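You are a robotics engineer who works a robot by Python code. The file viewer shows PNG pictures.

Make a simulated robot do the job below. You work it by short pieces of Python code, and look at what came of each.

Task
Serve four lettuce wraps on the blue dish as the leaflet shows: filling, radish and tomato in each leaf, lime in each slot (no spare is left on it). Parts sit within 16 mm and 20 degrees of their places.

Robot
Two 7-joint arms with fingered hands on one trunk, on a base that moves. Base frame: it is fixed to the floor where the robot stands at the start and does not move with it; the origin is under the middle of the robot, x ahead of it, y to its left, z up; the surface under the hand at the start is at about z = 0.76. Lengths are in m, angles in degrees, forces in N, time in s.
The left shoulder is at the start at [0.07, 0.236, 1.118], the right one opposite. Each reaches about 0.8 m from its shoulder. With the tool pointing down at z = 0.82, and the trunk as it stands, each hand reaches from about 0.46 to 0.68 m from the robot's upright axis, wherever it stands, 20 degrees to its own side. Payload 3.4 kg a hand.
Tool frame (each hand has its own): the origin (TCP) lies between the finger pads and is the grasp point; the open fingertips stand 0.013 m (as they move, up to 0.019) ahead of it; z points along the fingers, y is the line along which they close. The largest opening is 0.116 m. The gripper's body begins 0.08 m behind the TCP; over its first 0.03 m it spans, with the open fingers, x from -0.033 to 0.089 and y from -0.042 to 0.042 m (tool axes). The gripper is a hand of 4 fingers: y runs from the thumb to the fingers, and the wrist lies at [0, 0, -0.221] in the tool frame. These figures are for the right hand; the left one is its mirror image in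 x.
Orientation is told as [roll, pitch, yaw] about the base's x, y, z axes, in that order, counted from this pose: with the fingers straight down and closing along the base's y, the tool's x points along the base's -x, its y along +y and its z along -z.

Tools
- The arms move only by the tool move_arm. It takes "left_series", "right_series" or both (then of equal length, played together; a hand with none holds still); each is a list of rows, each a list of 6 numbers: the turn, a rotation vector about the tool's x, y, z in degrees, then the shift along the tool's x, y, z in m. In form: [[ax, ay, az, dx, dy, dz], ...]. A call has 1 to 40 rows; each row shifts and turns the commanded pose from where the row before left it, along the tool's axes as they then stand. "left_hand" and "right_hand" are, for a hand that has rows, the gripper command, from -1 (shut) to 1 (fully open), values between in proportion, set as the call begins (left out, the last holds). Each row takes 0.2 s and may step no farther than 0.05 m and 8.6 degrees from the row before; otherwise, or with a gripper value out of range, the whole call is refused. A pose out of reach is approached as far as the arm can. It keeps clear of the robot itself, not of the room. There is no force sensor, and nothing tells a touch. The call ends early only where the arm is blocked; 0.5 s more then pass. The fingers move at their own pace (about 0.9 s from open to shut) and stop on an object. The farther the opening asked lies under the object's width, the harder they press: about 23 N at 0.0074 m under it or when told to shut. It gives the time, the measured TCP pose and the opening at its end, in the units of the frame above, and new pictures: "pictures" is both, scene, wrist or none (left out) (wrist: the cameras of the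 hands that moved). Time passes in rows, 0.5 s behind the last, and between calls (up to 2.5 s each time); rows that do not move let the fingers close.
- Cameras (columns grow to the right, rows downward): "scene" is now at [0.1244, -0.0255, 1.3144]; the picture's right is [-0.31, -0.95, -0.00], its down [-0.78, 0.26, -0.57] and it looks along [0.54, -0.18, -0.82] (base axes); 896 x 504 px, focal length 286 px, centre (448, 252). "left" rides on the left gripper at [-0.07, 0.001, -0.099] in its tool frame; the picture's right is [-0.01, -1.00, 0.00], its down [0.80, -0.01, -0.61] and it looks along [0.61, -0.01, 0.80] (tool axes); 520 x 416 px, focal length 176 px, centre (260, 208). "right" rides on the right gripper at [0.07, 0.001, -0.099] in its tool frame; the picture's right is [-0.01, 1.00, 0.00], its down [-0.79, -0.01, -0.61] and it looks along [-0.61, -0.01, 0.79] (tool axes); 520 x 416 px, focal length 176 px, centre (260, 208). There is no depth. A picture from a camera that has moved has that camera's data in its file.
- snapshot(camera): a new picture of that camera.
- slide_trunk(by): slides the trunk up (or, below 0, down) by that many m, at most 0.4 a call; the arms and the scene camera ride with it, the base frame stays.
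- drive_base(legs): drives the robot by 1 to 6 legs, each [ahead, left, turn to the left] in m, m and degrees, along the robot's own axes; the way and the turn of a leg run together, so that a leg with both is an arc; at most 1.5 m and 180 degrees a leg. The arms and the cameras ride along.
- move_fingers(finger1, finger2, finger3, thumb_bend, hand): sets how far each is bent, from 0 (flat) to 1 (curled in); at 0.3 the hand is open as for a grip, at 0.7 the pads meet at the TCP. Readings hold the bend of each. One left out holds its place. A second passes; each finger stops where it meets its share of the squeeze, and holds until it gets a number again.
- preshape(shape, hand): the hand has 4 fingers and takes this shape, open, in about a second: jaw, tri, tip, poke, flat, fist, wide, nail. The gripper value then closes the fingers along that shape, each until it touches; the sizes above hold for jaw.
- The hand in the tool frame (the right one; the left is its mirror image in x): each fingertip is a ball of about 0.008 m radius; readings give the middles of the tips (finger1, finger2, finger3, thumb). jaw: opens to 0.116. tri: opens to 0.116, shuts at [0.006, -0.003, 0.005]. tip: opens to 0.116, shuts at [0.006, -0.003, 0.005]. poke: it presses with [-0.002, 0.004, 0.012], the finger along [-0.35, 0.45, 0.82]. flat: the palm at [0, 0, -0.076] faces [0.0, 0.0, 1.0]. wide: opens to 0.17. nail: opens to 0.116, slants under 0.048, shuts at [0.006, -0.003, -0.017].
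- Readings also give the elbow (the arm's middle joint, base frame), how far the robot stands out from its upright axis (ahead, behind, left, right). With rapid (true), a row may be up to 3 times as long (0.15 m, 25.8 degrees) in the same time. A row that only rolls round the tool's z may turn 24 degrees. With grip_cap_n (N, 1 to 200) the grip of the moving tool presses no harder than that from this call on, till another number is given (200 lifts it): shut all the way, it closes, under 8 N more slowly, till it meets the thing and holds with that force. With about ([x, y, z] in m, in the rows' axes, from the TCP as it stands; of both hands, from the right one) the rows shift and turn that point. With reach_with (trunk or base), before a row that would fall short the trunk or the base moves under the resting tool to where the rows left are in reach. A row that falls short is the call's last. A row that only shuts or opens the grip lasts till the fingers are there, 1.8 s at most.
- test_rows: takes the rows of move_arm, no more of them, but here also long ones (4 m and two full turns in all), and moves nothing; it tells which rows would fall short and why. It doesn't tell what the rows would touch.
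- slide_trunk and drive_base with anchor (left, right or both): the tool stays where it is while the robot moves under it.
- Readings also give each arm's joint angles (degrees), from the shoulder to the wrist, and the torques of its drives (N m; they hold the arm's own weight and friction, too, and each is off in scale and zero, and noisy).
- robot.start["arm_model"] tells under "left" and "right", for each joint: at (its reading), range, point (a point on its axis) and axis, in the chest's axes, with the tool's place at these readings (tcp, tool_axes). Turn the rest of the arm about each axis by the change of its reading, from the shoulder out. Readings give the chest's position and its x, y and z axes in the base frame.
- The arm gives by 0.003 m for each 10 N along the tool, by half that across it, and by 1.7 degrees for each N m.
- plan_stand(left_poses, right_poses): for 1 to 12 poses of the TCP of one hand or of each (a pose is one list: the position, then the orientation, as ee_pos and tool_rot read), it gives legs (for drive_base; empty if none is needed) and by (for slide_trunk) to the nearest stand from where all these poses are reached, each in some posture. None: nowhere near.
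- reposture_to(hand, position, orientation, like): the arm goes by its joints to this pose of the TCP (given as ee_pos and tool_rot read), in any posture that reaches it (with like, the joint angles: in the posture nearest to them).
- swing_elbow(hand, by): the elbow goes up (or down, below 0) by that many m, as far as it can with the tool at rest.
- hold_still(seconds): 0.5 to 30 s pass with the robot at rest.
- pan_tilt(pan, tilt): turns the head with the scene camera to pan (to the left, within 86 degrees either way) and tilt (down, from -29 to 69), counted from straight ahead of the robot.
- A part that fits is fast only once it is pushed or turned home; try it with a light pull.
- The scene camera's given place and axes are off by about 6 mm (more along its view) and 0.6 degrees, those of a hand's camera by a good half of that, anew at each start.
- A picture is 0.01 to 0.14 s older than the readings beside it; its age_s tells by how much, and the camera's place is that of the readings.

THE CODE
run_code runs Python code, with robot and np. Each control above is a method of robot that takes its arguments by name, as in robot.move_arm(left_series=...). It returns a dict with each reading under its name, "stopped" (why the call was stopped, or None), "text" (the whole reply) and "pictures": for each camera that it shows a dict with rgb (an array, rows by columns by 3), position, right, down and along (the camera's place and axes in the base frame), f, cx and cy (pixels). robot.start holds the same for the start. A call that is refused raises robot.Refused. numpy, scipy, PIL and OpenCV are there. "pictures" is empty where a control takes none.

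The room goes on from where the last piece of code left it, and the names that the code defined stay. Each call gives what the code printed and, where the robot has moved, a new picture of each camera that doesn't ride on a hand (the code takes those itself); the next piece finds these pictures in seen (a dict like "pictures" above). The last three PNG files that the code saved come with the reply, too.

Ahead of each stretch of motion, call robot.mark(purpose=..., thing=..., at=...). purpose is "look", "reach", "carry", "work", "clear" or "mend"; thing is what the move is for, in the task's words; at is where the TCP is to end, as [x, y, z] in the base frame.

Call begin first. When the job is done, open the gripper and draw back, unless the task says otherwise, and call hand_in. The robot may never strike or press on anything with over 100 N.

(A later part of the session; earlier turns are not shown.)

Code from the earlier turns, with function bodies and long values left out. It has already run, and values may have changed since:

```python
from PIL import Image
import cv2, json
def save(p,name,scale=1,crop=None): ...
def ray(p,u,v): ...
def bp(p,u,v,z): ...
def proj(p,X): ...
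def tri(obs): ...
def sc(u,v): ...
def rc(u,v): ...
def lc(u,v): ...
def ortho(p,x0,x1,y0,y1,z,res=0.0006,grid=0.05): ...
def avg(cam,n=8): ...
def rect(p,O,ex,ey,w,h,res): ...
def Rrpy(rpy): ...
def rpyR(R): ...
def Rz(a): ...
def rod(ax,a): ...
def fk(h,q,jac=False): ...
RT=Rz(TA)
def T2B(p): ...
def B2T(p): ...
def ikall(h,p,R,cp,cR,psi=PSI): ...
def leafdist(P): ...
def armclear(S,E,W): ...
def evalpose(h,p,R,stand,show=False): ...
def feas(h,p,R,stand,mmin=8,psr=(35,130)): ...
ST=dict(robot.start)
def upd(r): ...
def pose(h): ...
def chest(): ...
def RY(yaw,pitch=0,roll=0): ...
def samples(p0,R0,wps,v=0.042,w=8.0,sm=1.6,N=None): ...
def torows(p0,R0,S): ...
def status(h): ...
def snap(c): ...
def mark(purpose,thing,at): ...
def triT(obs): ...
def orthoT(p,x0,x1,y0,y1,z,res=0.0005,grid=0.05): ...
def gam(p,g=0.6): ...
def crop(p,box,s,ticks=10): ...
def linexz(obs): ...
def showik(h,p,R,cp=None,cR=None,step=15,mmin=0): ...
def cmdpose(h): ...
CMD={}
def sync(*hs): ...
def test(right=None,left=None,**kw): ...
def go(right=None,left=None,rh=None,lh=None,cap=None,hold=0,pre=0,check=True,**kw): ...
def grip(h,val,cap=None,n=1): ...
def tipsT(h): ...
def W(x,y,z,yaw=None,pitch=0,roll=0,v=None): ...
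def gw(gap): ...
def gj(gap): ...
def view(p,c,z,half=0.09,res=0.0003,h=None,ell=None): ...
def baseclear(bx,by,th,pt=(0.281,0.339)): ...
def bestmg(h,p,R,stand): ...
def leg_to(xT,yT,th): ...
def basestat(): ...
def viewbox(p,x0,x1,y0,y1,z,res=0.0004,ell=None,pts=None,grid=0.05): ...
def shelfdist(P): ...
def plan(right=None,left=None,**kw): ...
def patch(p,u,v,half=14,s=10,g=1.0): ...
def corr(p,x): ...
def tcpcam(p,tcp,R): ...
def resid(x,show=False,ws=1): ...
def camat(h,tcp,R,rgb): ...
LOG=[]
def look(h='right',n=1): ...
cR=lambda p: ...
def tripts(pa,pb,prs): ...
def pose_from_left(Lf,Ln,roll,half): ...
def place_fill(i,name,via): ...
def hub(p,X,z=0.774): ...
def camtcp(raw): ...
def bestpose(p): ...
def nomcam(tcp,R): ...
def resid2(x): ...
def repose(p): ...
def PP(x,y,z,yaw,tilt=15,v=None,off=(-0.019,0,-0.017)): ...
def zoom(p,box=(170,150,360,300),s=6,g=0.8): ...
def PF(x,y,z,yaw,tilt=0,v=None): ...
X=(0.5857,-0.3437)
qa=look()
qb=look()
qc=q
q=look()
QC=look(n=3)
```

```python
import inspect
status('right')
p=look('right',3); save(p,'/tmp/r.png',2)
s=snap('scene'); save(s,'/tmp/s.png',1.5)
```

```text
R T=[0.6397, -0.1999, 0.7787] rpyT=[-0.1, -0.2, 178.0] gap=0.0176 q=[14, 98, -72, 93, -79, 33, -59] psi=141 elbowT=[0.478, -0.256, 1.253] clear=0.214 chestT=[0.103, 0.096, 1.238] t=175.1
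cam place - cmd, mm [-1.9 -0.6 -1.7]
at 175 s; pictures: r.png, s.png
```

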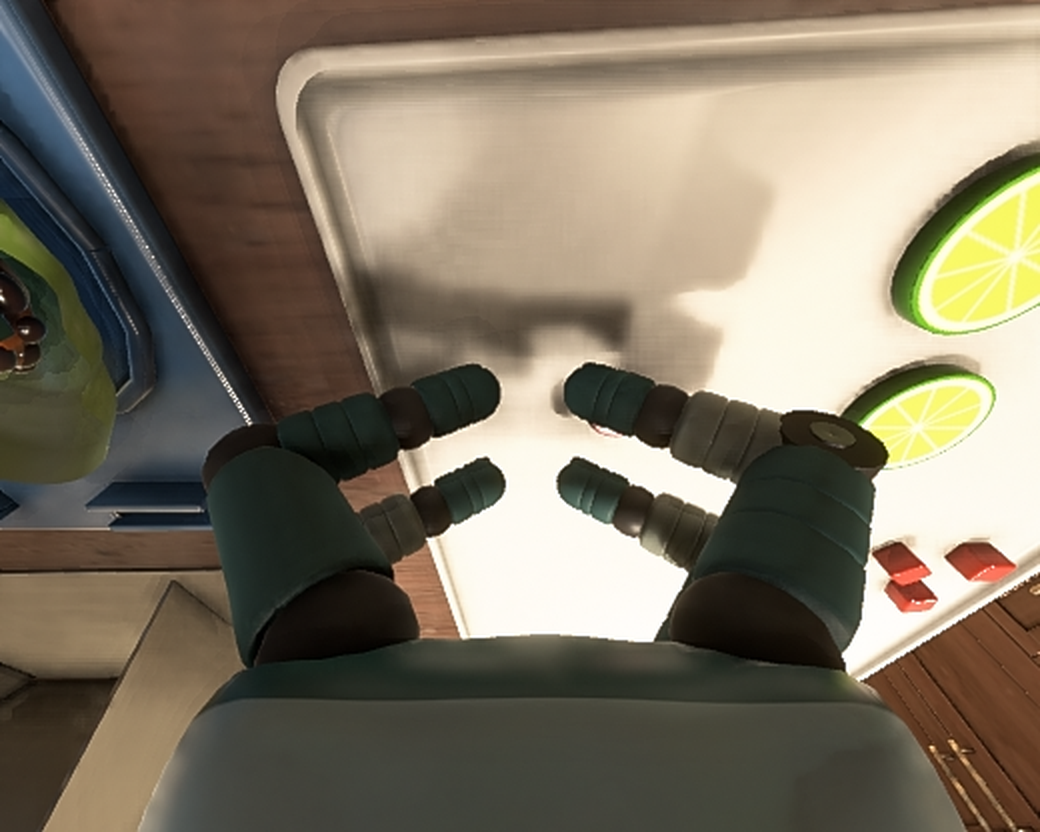

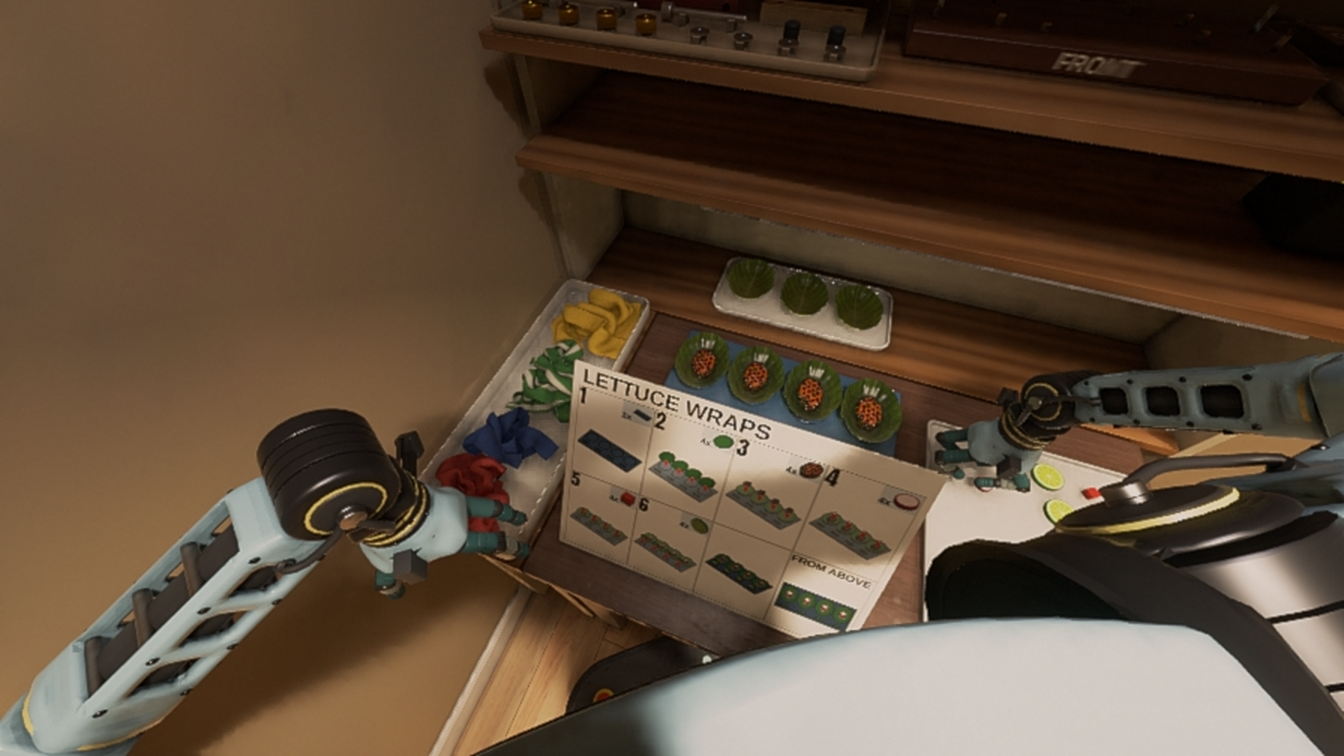

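```python
for i,q in enumerate(LOG):
    try:
        P,R=q['cmd']
        Rm=R if isinstance(R,np.ndarray) else R.as_matrix()
        print(i,B2T(P).round(4),'zaxis',B2T(Rm[:,2]).round(2),'meas dz',round(1000*(q['meas'][0][2]-P[2]),1),'tips',np.array(q['tips']).round(4)[[0,3,1,2]].tolist())
    except Exception as e: print(i,'err',e)
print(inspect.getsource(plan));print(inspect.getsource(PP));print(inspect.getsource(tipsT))
print({k:v for k,v in ST.items() if k not in('pictures','text')})
```

```text
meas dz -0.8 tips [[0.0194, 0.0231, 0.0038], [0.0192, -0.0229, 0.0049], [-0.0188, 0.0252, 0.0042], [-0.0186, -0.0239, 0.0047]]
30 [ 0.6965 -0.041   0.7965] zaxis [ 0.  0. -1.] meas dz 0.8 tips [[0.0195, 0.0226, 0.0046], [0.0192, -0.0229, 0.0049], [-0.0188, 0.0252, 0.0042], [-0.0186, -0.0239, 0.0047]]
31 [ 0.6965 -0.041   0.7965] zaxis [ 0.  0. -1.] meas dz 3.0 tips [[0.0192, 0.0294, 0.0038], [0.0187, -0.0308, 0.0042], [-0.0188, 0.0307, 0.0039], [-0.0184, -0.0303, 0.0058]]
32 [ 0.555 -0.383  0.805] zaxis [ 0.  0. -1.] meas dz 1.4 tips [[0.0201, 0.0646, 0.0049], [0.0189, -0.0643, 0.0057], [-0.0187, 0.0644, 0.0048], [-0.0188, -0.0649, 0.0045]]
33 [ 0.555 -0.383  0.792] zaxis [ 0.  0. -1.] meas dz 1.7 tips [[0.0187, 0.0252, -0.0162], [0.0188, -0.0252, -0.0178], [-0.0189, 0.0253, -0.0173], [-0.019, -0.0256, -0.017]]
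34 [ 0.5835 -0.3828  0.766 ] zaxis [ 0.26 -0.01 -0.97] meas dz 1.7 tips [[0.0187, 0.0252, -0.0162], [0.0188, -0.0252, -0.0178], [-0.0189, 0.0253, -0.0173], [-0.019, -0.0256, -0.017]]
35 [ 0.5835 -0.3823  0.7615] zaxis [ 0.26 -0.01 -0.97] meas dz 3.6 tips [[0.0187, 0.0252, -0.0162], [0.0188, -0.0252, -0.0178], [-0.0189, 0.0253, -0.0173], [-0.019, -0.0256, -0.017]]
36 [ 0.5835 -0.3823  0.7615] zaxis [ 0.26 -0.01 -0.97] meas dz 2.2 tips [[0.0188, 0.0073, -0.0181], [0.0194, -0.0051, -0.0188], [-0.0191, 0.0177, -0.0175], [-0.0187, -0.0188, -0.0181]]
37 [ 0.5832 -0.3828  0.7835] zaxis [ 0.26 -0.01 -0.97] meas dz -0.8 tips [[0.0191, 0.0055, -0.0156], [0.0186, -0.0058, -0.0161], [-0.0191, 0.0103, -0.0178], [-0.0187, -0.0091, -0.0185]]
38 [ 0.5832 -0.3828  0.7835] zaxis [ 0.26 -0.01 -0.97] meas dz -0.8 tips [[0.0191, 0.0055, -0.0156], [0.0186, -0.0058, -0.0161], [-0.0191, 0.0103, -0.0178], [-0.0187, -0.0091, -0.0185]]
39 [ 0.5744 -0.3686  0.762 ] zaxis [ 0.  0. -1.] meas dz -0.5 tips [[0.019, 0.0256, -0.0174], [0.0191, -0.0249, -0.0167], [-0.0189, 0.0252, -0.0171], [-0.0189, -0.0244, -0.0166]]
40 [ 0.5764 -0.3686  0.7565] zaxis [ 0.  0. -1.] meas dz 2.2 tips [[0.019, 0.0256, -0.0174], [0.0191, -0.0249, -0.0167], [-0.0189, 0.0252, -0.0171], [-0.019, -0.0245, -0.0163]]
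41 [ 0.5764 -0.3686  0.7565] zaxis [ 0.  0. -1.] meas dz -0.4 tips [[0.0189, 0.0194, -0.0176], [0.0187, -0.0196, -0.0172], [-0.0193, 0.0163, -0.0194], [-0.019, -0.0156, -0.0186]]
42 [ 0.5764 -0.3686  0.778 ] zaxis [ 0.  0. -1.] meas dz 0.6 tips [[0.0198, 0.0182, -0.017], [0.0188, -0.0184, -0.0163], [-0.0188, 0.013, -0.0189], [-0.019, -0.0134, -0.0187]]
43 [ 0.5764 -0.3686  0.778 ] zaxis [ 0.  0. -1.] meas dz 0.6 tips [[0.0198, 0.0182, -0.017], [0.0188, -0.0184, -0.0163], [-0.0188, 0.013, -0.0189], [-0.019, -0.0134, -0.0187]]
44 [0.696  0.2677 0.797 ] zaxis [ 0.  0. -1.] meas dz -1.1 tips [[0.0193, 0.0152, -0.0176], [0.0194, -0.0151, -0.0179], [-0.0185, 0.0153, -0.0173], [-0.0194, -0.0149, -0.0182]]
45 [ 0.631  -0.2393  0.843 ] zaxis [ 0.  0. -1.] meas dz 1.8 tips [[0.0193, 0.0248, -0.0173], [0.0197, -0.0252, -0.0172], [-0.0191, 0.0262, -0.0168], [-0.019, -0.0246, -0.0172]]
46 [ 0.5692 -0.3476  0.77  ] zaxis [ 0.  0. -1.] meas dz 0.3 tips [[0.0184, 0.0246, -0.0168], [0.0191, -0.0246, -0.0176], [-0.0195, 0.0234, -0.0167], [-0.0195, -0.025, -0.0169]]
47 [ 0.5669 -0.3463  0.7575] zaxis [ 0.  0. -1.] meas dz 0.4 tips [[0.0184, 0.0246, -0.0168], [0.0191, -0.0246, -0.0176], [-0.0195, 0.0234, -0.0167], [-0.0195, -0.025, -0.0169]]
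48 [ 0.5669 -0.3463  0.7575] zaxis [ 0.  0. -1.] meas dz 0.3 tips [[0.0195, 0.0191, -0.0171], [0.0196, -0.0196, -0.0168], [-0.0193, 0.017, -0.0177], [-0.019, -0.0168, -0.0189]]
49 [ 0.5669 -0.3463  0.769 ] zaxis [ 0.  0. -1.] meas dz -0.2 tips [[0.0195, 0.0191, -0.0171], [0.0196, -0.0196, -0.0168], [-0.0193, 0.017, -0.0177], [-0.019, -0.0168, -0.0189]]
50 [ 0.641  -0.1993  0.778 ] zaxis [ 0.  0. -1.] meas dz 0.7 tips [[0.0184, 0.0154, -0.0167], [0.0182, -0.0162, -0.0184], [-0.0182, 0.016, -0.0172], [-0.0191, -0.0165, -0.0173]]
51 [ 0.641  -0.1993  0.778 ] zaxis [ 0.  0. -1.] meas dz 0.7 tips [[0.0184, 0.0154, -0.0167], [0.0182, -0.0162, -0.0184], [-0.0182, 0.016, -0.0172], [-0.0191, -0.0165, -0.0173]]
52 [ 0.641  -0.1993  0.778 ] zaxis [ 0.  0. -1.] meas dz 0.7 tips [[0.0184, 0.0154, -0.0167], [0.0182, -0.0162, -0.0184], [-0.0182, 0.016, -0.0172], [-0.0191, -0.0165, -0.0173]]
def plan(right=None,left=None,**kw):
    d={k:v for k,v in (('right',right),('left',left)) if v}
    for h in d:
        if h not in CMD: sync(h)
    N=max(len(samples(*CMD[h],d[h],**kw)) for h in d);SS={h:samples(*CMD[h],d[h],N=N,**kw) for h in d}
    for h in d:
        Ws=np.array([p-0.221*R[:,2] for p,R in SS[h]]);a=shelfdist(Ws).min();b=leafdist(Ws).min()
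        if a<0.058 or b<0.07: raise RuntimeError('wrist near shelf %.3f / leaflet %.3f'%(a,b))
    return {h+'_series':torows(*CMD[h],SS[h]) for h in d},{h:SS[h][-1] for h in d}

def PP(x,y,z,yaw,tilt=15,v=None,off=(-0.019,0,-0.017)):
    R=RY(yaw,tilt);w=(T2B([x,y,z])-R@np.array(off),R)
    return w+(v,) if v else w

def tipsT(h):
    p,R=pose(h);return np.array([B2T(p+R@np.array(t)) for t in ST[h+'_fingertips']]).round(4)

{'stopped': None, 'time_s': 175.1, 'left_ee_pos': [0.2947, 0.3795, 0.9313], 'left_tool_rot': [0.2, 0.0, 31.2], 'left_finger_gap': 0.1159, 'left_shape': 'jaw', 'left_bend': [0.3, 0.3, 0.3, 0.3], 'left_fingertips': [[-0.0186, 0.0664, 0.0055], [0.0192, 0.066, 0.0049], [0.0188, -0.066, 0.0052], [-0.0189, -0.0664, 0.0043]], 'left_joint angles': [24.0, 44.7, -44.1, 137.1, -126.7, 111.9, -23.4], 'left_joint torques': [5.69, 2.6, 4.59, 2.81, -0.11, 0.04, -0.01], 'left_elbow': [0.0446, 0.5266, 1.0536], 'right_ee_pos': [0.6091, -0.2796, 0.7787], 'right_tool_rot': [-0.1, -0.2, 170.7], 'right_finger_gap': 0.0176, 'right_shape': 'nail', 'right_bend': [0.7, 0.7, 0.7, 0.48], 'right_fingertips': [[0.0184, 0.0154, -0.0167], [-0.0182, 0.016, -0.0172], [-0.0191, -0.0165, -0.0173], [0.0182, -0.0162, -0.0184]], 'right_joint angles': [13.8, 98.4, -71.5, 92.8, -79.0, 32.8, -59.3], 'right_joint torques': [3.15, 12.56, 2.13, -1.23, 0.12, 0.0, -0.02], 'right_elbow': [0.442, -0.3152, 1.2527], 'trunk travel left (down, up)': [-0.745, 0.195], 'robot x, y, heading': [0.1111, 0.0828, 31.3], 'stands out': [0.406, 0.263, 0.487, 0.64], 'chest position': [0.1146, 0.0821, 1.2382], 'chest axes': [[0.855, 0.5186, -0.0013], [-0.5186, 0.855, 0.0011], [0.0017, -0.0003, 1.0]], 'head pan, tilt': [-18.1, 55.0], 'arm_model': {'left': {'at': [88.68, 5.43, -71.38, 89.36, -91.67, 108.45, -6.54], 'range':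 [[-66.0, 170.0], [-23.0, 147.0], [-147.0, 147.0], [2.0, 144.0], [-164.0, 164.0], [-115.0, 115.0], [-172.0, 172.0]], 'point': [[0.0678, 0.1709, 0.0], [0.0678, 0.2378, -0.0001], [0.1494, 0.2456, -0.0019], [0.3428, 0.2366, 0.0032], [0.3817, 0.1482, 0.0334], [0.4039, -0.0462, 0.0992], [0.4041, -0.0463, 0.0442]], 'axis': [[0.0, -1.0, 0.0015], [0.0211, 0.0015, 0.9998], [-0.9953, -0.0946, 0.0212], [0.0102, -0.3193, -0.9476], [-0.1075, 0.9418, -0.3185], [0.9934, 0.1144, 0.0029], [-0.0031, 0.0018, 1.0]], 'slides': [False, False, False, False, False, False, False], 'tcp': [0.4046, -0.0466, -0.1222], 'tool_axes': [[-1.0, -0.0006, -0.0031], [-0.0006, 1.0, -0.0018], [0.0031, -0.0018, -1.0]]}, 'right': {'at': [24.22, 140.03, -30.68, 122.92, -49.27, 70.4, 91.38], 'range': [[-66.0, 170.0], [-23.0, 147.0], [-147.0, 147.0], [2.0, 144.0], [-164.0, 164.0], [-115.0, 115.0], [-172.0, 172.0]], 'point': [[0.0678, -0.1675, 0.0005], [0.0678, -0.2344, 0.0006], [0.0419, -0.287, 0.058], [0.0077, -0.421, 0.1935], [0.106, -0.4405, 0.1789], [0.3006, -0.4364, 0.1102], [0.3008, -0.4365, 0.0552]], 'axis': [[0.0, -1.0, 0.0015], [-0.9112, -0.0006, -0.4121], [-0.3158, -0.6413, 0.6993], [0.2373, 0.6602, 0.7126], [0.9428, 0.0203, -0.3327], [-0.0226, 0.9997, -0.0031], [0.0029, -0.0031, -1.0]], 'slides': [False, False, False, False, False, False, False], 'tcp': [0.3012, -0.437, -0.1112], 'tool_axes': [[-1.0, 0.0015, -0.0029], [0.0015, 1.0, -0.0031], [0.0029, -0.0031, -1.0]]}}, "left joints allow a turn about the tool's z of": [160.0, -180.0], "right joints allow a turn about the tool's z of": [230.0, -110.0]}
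at 175 s; pictures: none, as the robot has not moved
```

```python
from PIL import Image
def tile(idx,box=(170,150,370,270),s=3,cols=2,name='/tmp/t.png'):
    ims=[]
    for i in idx:
        a=LOG[i]['rgb'][box[1]:box[3],box[0]:box[2]].astype(np.uint8)
        a=cv2.resize(a,None,fx=s,fy=s,interpolation=cv2.INTER_CUBIC).copy()
        cv2.putText(a,str(i),(5,20),0,0.7,(255,0,255),2);ims.append(a)
    while len(ims)%cols: ims.append(0*ims[0])
    Image.fromarray(np.vstack([np.hstack(ims[k:k+cols]) for k in range(0,len(ims),cols)])).save(name)
tile([30,31,40,41,42,47,48,49],box=(165,150,365,280),s=3)
for i in range(18,30):
    q=LOG[i];print(i,B2T(q['cmd'][0]).round(4),np.array(q['tips']).round(4)[[0,3]].tolist())
```

```text
18 [0.6746 0.0835 0.8134] [[0.0192, 0.0242, 0.0044], [0.0179, -0.0257, 0.0052]]
19 [0.6845 0.0708 0.8067] [[0.0186, 0.0248, 0.0041], [0.0179, -0.0257, 0.0052]]
20 [0.6957 0.0607 0.7997] [[0.0186, 0.0248, 0.0041], [0.0179, -0.0257, 0.0052]]
21 [0.7015 0.0615 0.7955] [[0.0186, 0.0248, 0.0041], [0.0179, -0.0257, 0.0052]]
22 [0.676 0.058 0.831] [[0.0192, 0.03, 0.0053], [0.0175, -0.0304, 0.0052]]
23 [ 0.433 -0.424  0.812] [[0.019, 0.0342, 0.0057], [0.0174, -0.0336, 0.0048]]
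24 [ 0.4335 -0.4252  0.7805] [[0.0188, 0.0241, 0.0042], [0.0175, -0.0244, 0.0046]]
25 [ 0.62  -0.22   0.828] [[0.0188, 0.0241, 0.0042], [0.0175, -0.0244, 0.0046]]
26 [0.7025 0.163  0.7965] [[0.0188, 0.0241, 0.0042], [0.019, -0.0243, 0.0049]]
27 [0.7025 0.163  0.7965] [[0.0196, 0.0296, 0.0041], [0.0189, -0.0303, 0.0037]]
28 [ 0.402 -0.345  0.812] [[0.019, 0.031, 0.005], [0.019, -0.0311, 0.0042]]
29 [ 0.4    -0.3468  0.7808] [[0.0194, 0.0231, 0.0038], [0.0192, -0.0229, 0.0049]]
at 175 s; pictures: t.png
```

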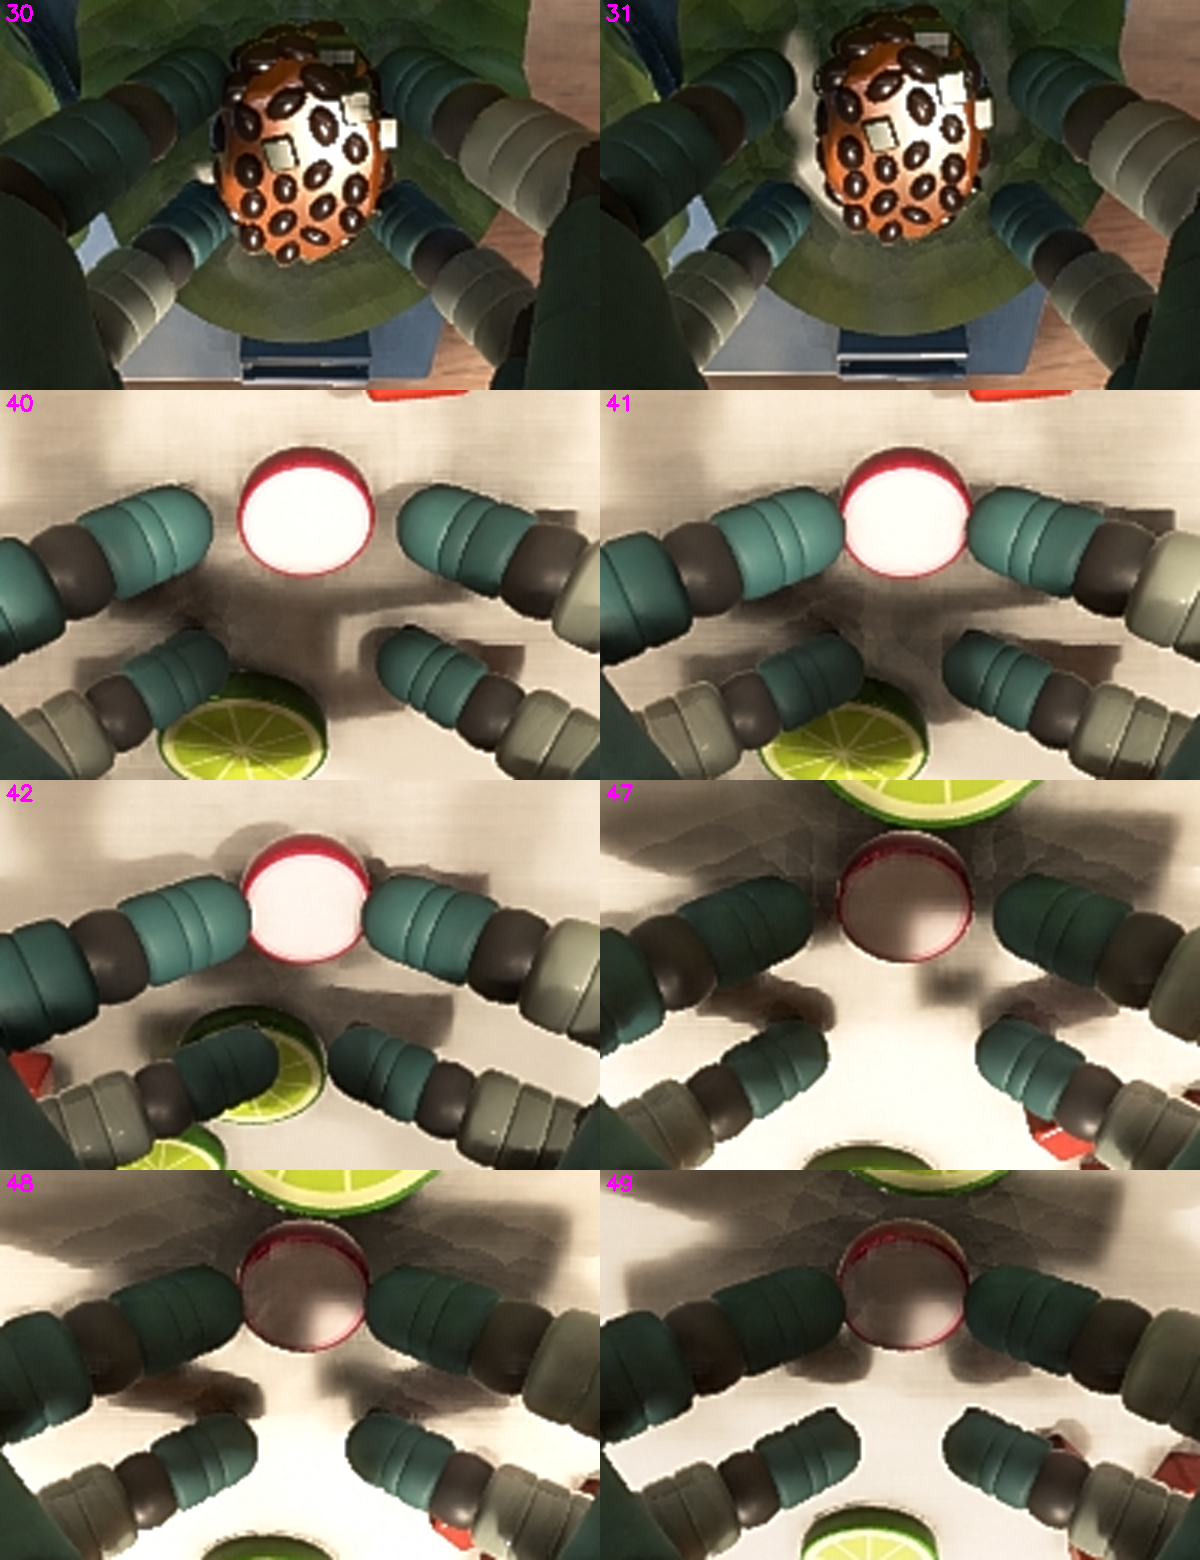

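```python
ims=[]
for i in (52,25,45,30):
    q=LOG[i];print(i,B2T(q['position']).round(4))
    im=viewbox(gam(q,0.7),0.62,0.74,-0.185,-0.125,0.773,res=0.0002,grid=0.01)
    ims.append(im)
Image.fromarray(np.hstack(ims).astype(np.uint8)).save('/tmp/t.png')
```

```text
52 [ 0.7136 -0.198   0.875 ]
25 [ 0.6905 -0.2411  0.927 ]
45 [ 0.7036 -0.238   0.94  ]
30 [ 0.77   -0.0393  0.8955]
at 175 s; pictures: t.png
```

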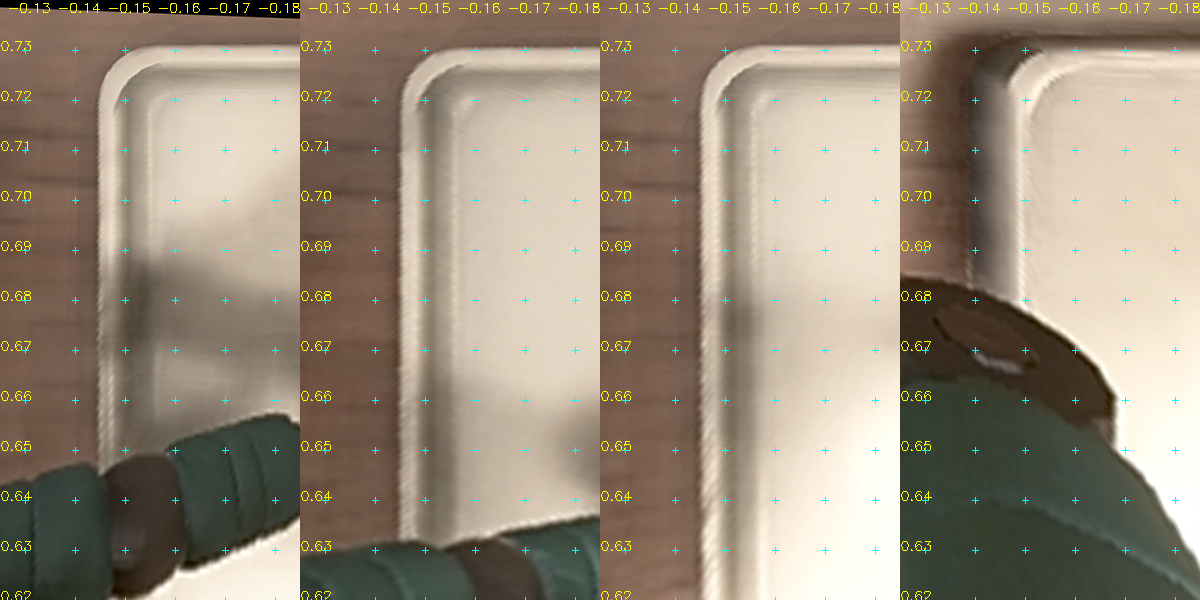

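```python
def PJ(x,y,z,yaw,tilt=0,v=None): return PP(x,y,z,yaw,tilt,v,(0.019,0,0.005))
w=PJ(0.655,-0.225,0.797,178)
mark('mend','radish slice',w[0])
go(right=[w])
r=upd(robot.preshape(shape='jaw',hand='right'))
p=look('right',3); save(p,'/tmp/r.png',2)
Image.fromarray(view(p,(0.655,-0.225),0.772,half=0.04,res=0.0001).astype(np.uint8)).save('/tmp/v.png')
```

```text
R T=[0.6355, -0.2246, 0.8027] rpyT=[-0.2, 0.0, 178.1] gap=0.0181 q=[14, 104, -74, 95, -71, 31, -67] psi=145 elbowT=[0.469, -0.262, 1.279] clear=0.232 chestT=[0.103, 0.096, 1.238] t=176.2
   err mm [-0.5 -0.2  0.7]
cam place - cmd, mm [-0.7 -0.6 -1. ]
at 177 s; pictures: scene, r.png, v.png
```

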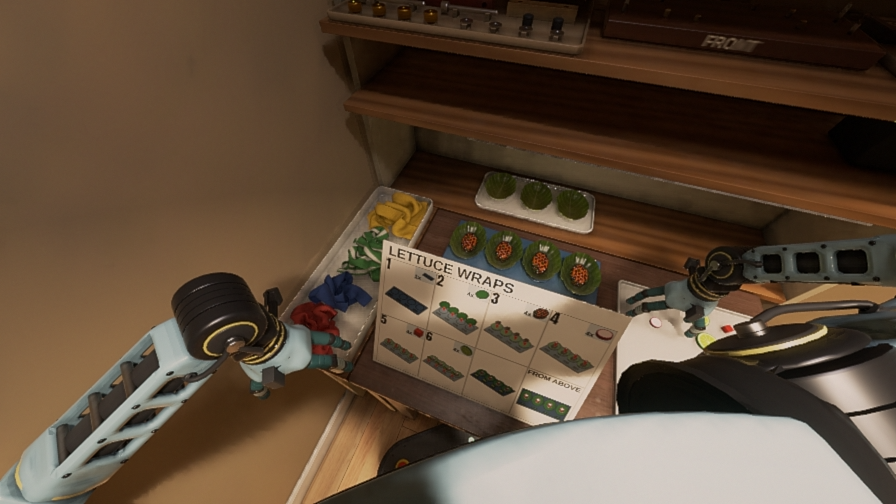

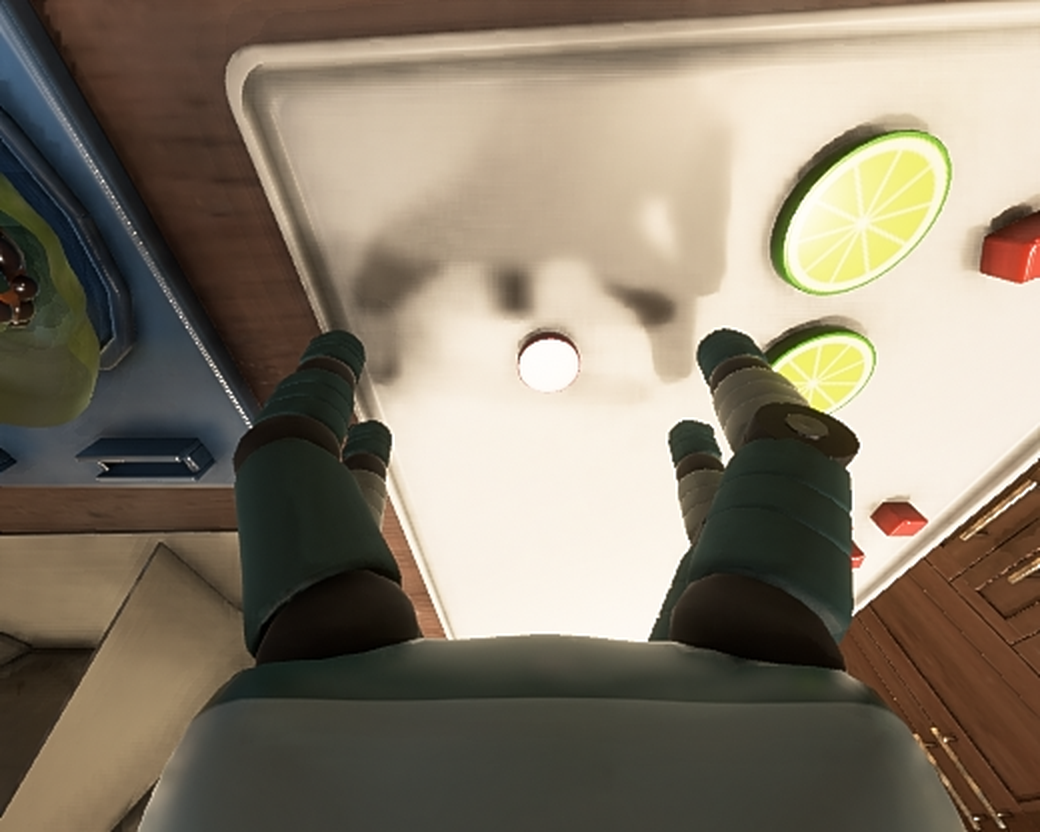

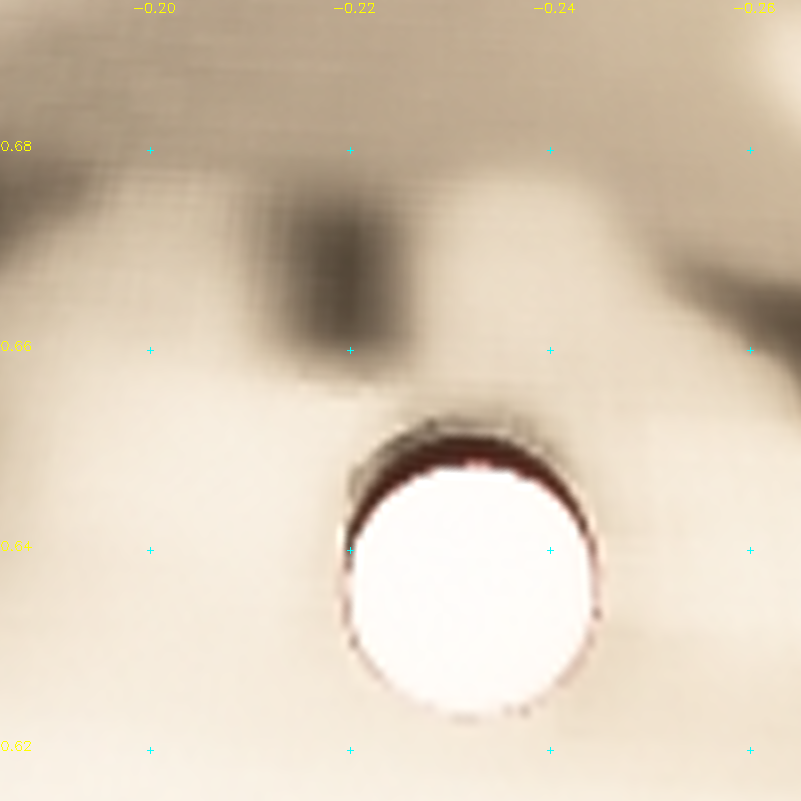

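```python
w=PJ(0.6355,-0.232,0.7745,178)
mark('reach','radish slice',w[0])
go(right=[PJ(0.638,-0.2315,0.786,178,v=0.008),PJ(0.6355,-0.232,0.7745,178,v=0.006)],rh=gj(0.036))
p=look('right',3); save(p,'/tmp/r.png',2)
print(tipsT('right'))
Image.fromarray(view(p,(0.6355,-0.232),0.7712,half=0.04,res=0.0001,h='right',ell=[(0.6355,-0.232,0.0125,0.0125,0)]).astype(np.uint8)).save('/tmp/v.png')
```

```text
R T=[0.6153, -0.232, 0.7796] rpyT=[-0.1, -0.1, 178.1] gap=0.0357 q=[13, 102, -77, 95, -72, 26, -67] psi=150 elbowT=[0.472, -0.259, 1.272] clear=0.225 chestT=[0.103, 0.096, 1.238] t=179.1
   err mm [-1.2 -0.7  0.1]
cam place - cmd, mm [-0.5 -1.2 -0.6]
[[ 0.6335 -0.259   0.7744]
 [ 0.5958 -0.2572  0.7739]
 [ 0.5972 -0.2053  0.7748]
 [ 0.6356 -0.2082  0.7748]]
at 179 s; pictures: scene, r.png, v.png
```

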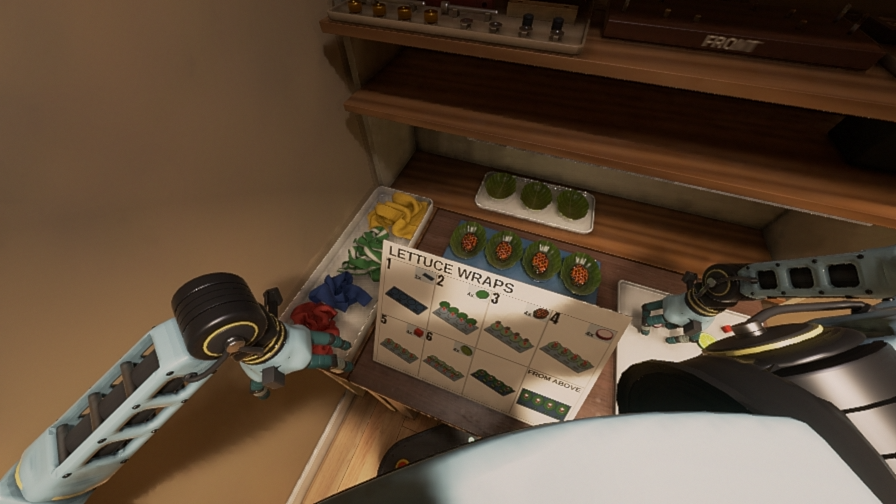

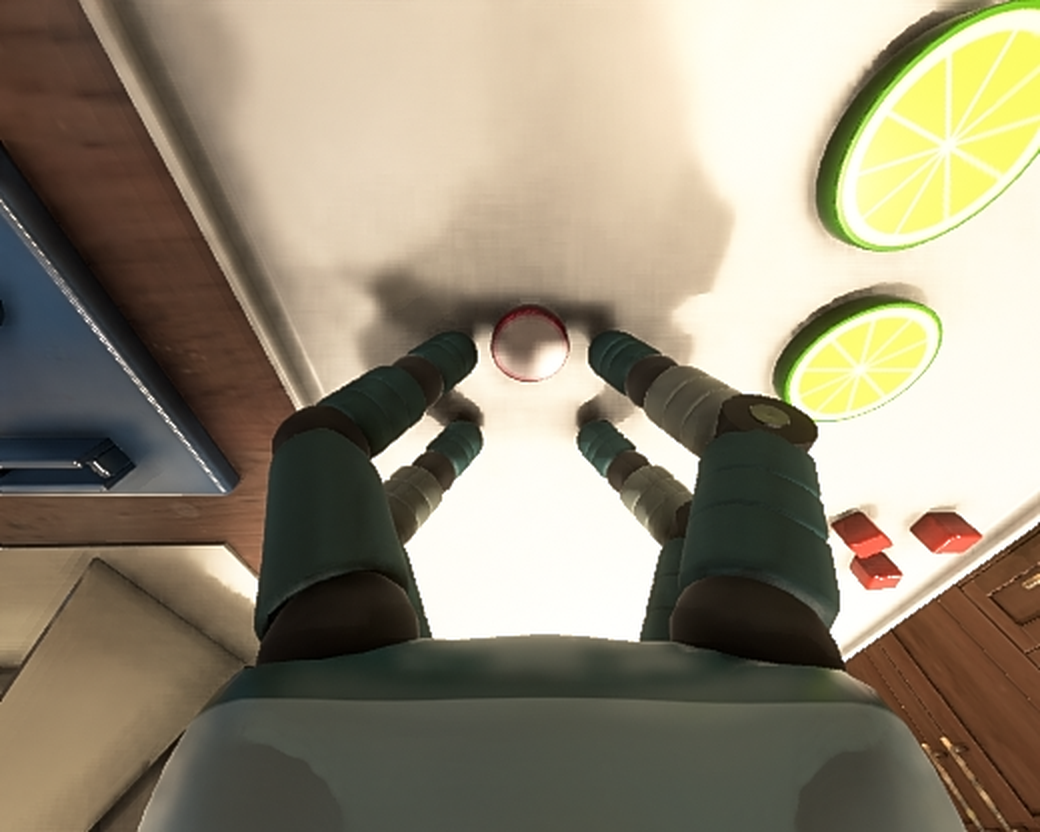

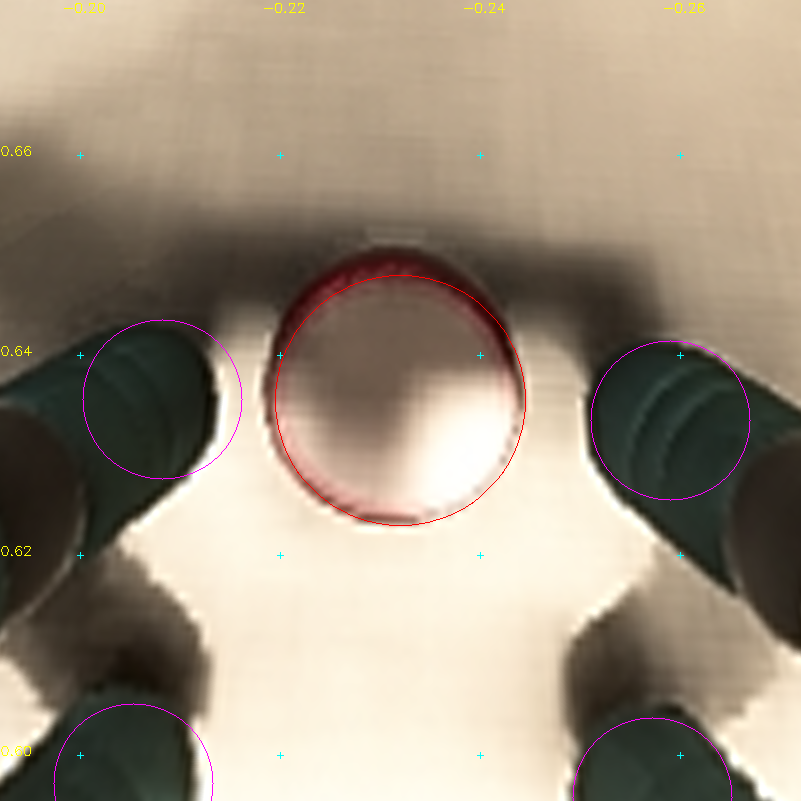

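```python
go(right=[PJ(0.6357,-0.2316,0.7725,178,v=0.004)],rh=gj(0.016),cap=1.5,hold=4)
p=look('right',3); save(p,'/tmp/r.png',2)
print(ST['right_fingertips'],ST['right_finger_gap'])
tile([len(LOG)-2,len(LOG)-1],box=(205,130,325,240),s=5)
```

```text
R T=[0.6152, -0.2322, 0.7795] rpyT=[0.2, 0.1, 178.0] gap=0.0221 q=[12, 102, -77, 95, -72, 26, -66] psi=150 elbowT=[0.472, -0.259, 1.272] clear=0.224 chestT=[0.101, 0.097, 1.237] t=181.3
   err mm [-1.5 -1.3  2. ]
cam place - cmd, mm [-1.6 -2.1  1.4]
[[0.0185, 0.0193, 0.0049], [-0.0193, 0.0174, 0.0038], [-0.0185, -0.0148, 0.0032], [0.0191, -0.0192, 0.0042]] 0.0221
at 181 s; pictures: scene, r.png, t.png
```

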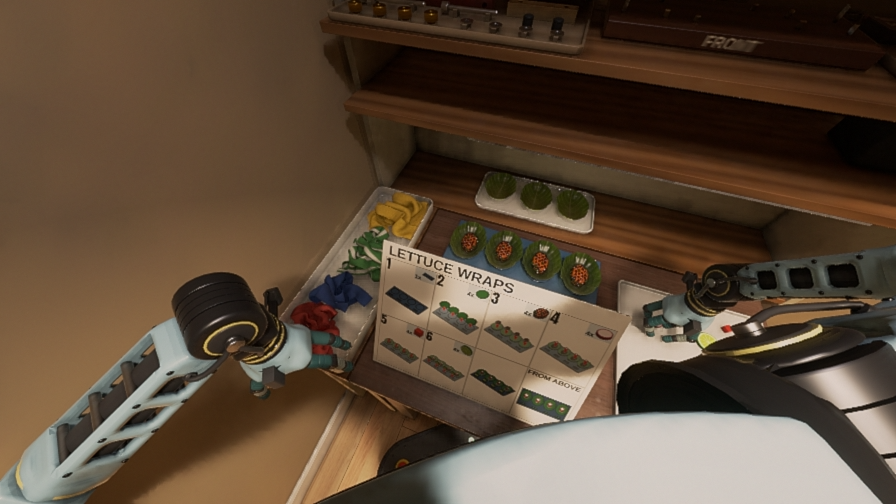

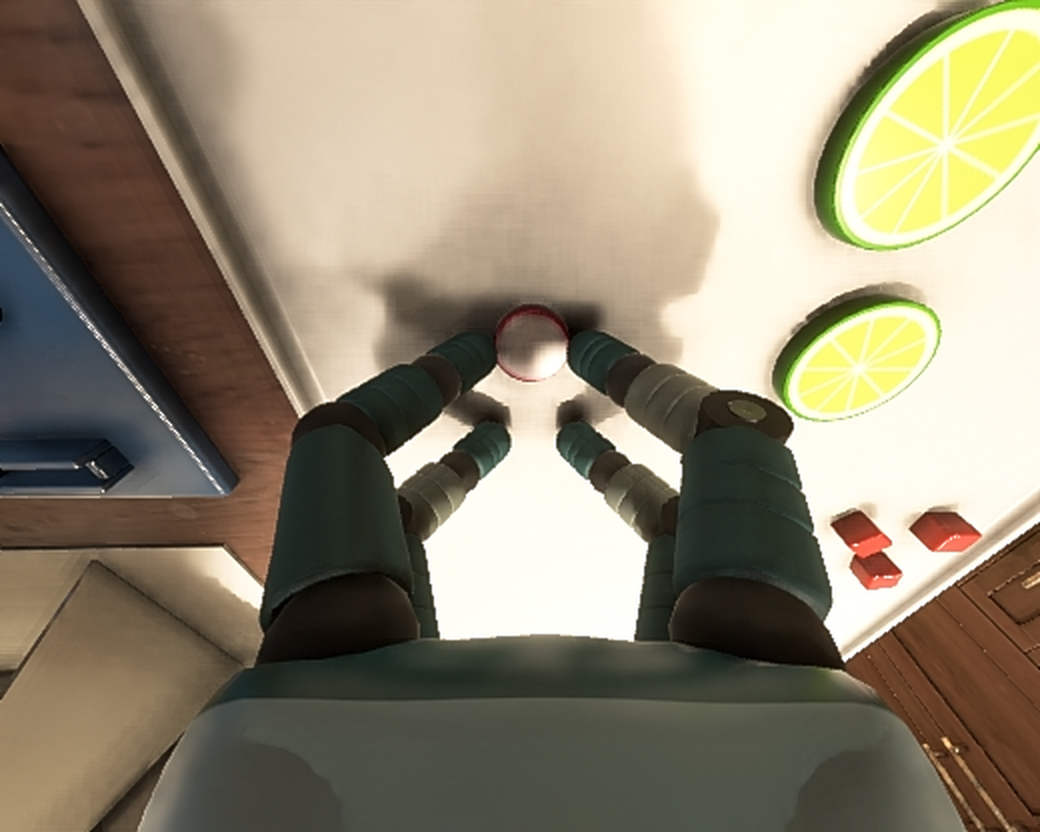

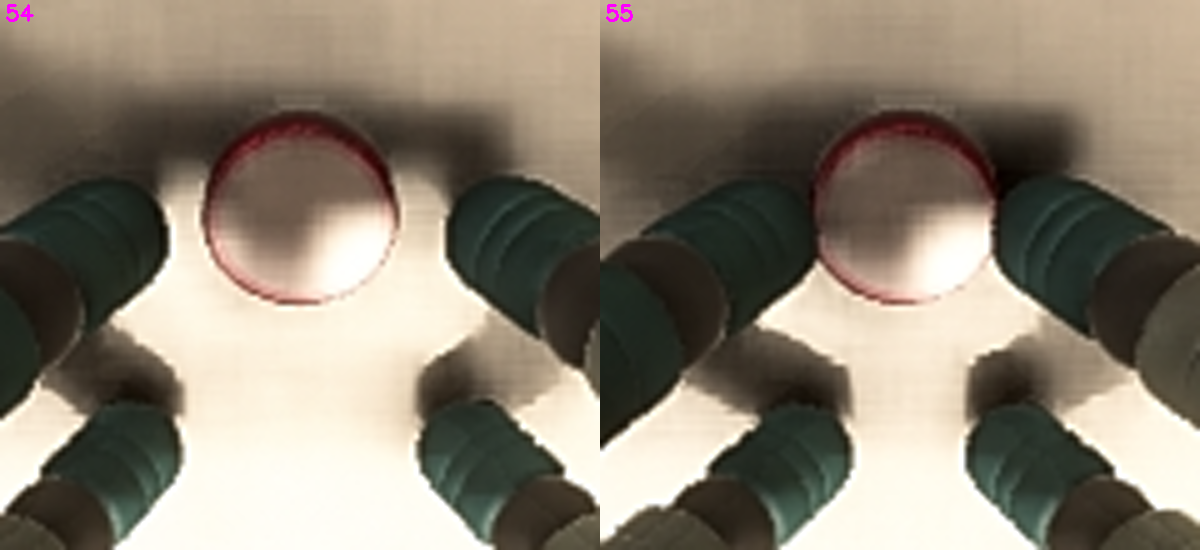

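```python
def direct(h,wps,rh=None,cap=None,hold=0,rapid=False):
    """one row per waypoint"""
    if h not in CMD: sync(h)
    S=[(w[0],w[1]) for w in wps]
    rows=torows(*CMD[h],S)+[[0.]*6]*hold
    ex={h+'_series':rows}
    t=robot.test_rows(**ex)['text']
    if 'every row is in reach' not in t: raise RuntimeError(t)
    if rh is not None: ex[h+'_hand']=float(rh)
    if cap is not None: ex['grip_cap_n']=cap
    if rapid: ex['rapid']=True
    r=upd(robot.move_arm(**ex));CMD[h]=S[-1];status(h)
    print('   err mm',(1000*B2T(pose(h)[0]-S[-1][0])).round(1),'tips',np.array(ST[h+'_fingertips']).round(4).tolist())
    if r['stopped']:
        CMD.clear();raise RuntimeError('STOPPED '+str(r['stopped']))
    return r
x=0.6357
wp=[PJ(x,-0.2316,0.785,178),PJ(x,-0.192,0.7905,178),PJ(x,-0.152,0.7895,178),PJ(x,-0.1473,0.784,178),PJ(x,-0.1473,0.7785,178),PJ(x,-0.1473,0.7755,178)]
mark('carry','radish slice (seat it in the pinch on the tray rim)',wp[-1][0])
direct('right',wp,hold=1)
p=look('right',3); save(p,'/tmp/r.png',2)
tile([len(LOG)-2,len(LOG)-1],box=(205,130,325,240),s=5)
```

```text
R T=[0.6149, -0.1455, 0.7819] rpyT=[-0.1, -0.1, 178.1] gap=0.0225 q=[10, 99, -66, 104, -94, 34, -40] psi=136 elbowT=[0.479, -0.253, 1.255] clear=0.167 chestT=[0.102, 0.098, 1.237] t=183.0
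   err mm [-1.8  1.2  1.4] tips [[0.0185, 0.0193, 0.0049], [-0.0193, 0.0174, 0.0038], [-0.0185, -0.0148, 0.0032], [0.0191, -0.0192, 0.0042]]
cam place - cmd, mm [-2.1 -0.6  0.4]
at 183 s; pictures: scene, r.png, t.png
```

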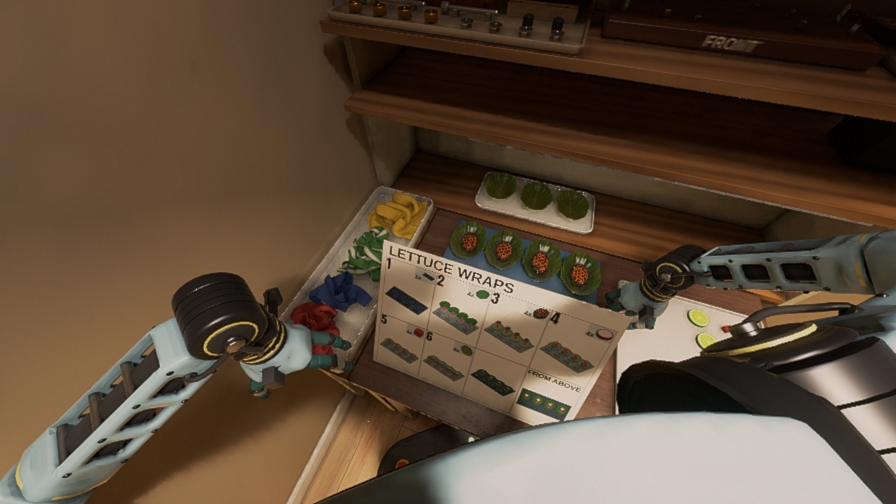

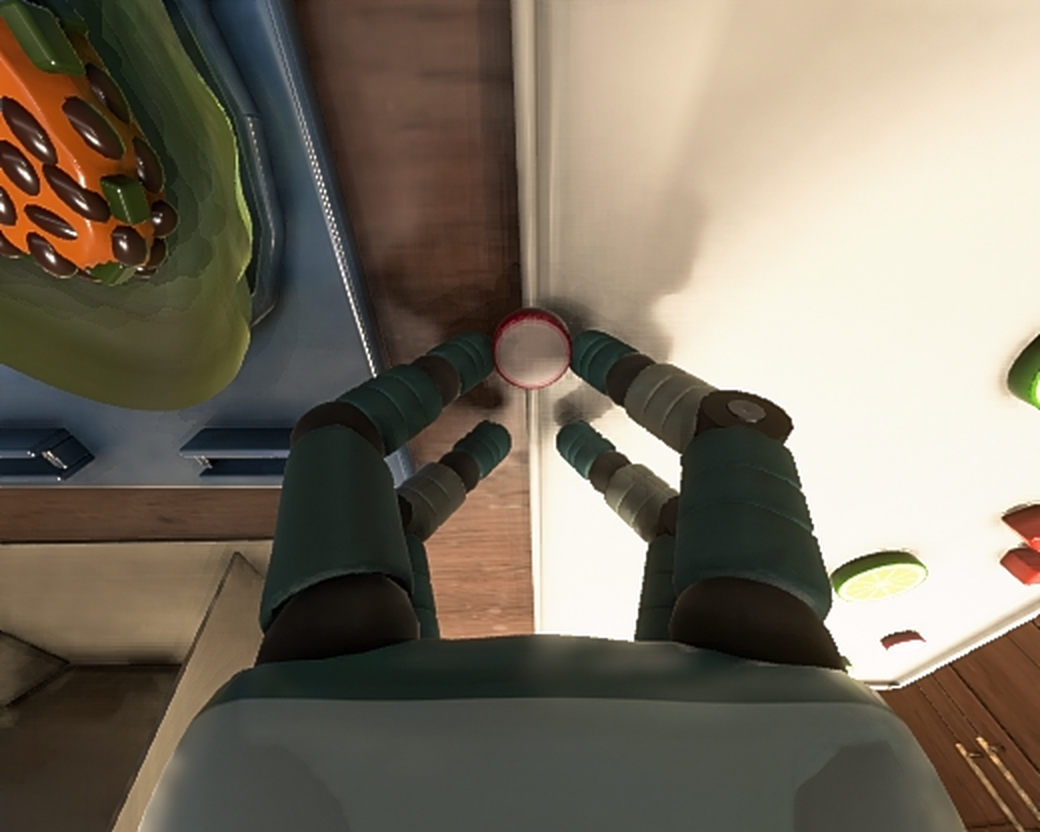

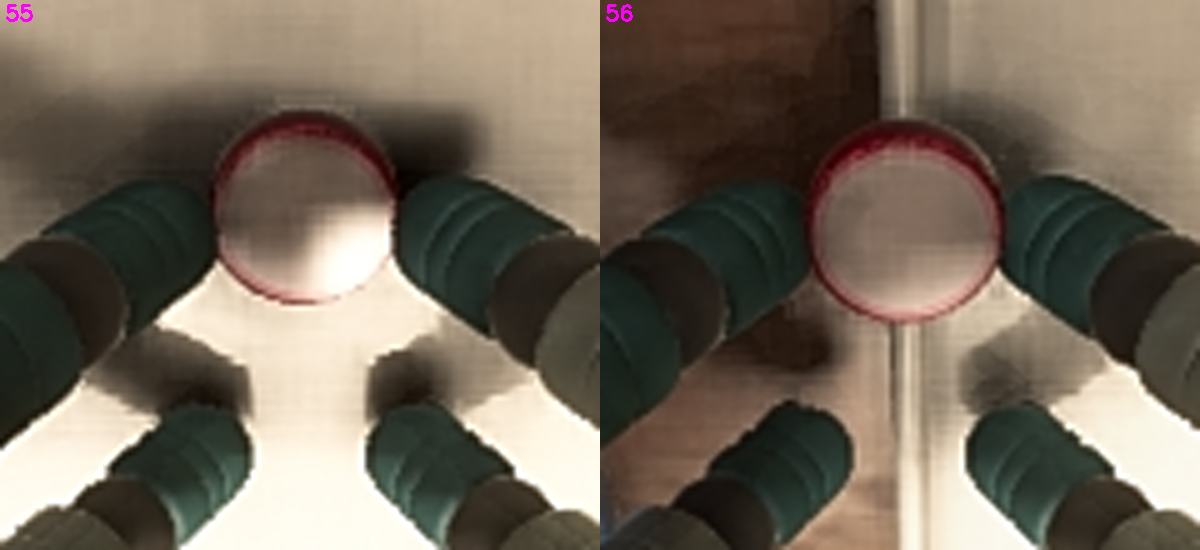

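```python
wp=[PJ(0.638,-0.1473,0.80,178,v=0.016),PJ(0.69,-0.09,0.828,178),PJ(0.712,0.10,0.83,178),PJ(0.712,0.235,0.828,178),PJ(0.711,0.2646,0.812,178,v=0.02)]
mark('carry','radish slice',PJ(0.711,0.2646,0.798,178)[0])
go(right=wp)
p=look('right',3); save(gam(p,0.7),'/tmp/r.png',2)
Image.fromarray(view(gam(p,0.6),(0.70,0.265),0.792,half=0.06,res=0.00015).astype(np.uint8)).save('/tmp/v.png')
tile([len(LOG)-2,len(LOG)-1],box=(205,130,325,240),s=5)
```

```text
Traceback (most recent call last):
  File "code86", line 3, in <module>
    go(right=wp)
    ~~^^^^^^^^^^
  File "code19", line 14, in go
    a,end=plan(right,left,**kw)
          ~~~~^^^^^^^^^^^^^^^^^
  File "code30", line 12, in plan
    if a<0.058 or b<0.07: raise RuntimeError('wrist near shelf %.3f / leaflet %.3f'%(a,b))
                          ^^^^^^^^^^^^^^^^^^^^^^^^^^^^^^^^^^^^^^^^^^^^^^^^^^^^^^^^^^^^^^^^
RuntimeError: wrist near shelf 0.049 / leaflet 0.171
at 183 s; pictures: none, as the robot has not moved
```

```python
wp=[PJ(0.638,-0.1473,0.80,178,v=0.016),PJ(0.685,-0.10,0.823,178),PJ(0.702,0.10,0.823,178),PJ(0.703,0.235,0.823,178),PJ(0.7105,0.2646,0.811,178,v=0.02)]
go(right=wp)
p=look('right',3); save(gam(p,0.7),'/tmp/r.png',2)
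Image.fromarray(view(gam(p,0.6),(0.70,0.265),0.792,half=0.06,res=0.00015).astype(np.uint8)).save('/tmp/v.png')
tile([len(LOG)-2,len(LOG)-1],box=(205,130,325,240),s=5)
```

```text
R T=[0.689, 0.265, 0.8166] rpyT=[-0.1, -0.2, 178.1] gap=0.0226 q=[53, 27, -59, 58, -124, 82, -25] psi=63 elbowT=[0.531, 0.008, 1.096] clear=0.095 chestT=[0.102, 0.099, 1.238] t=186.8
   err mm [-2.5 -0.3  0.6]
cam place - cmd, mm [-1.2 -1.8 -0.2]
at 187 s; pictures: scene, r.png, v.png, t.png
```

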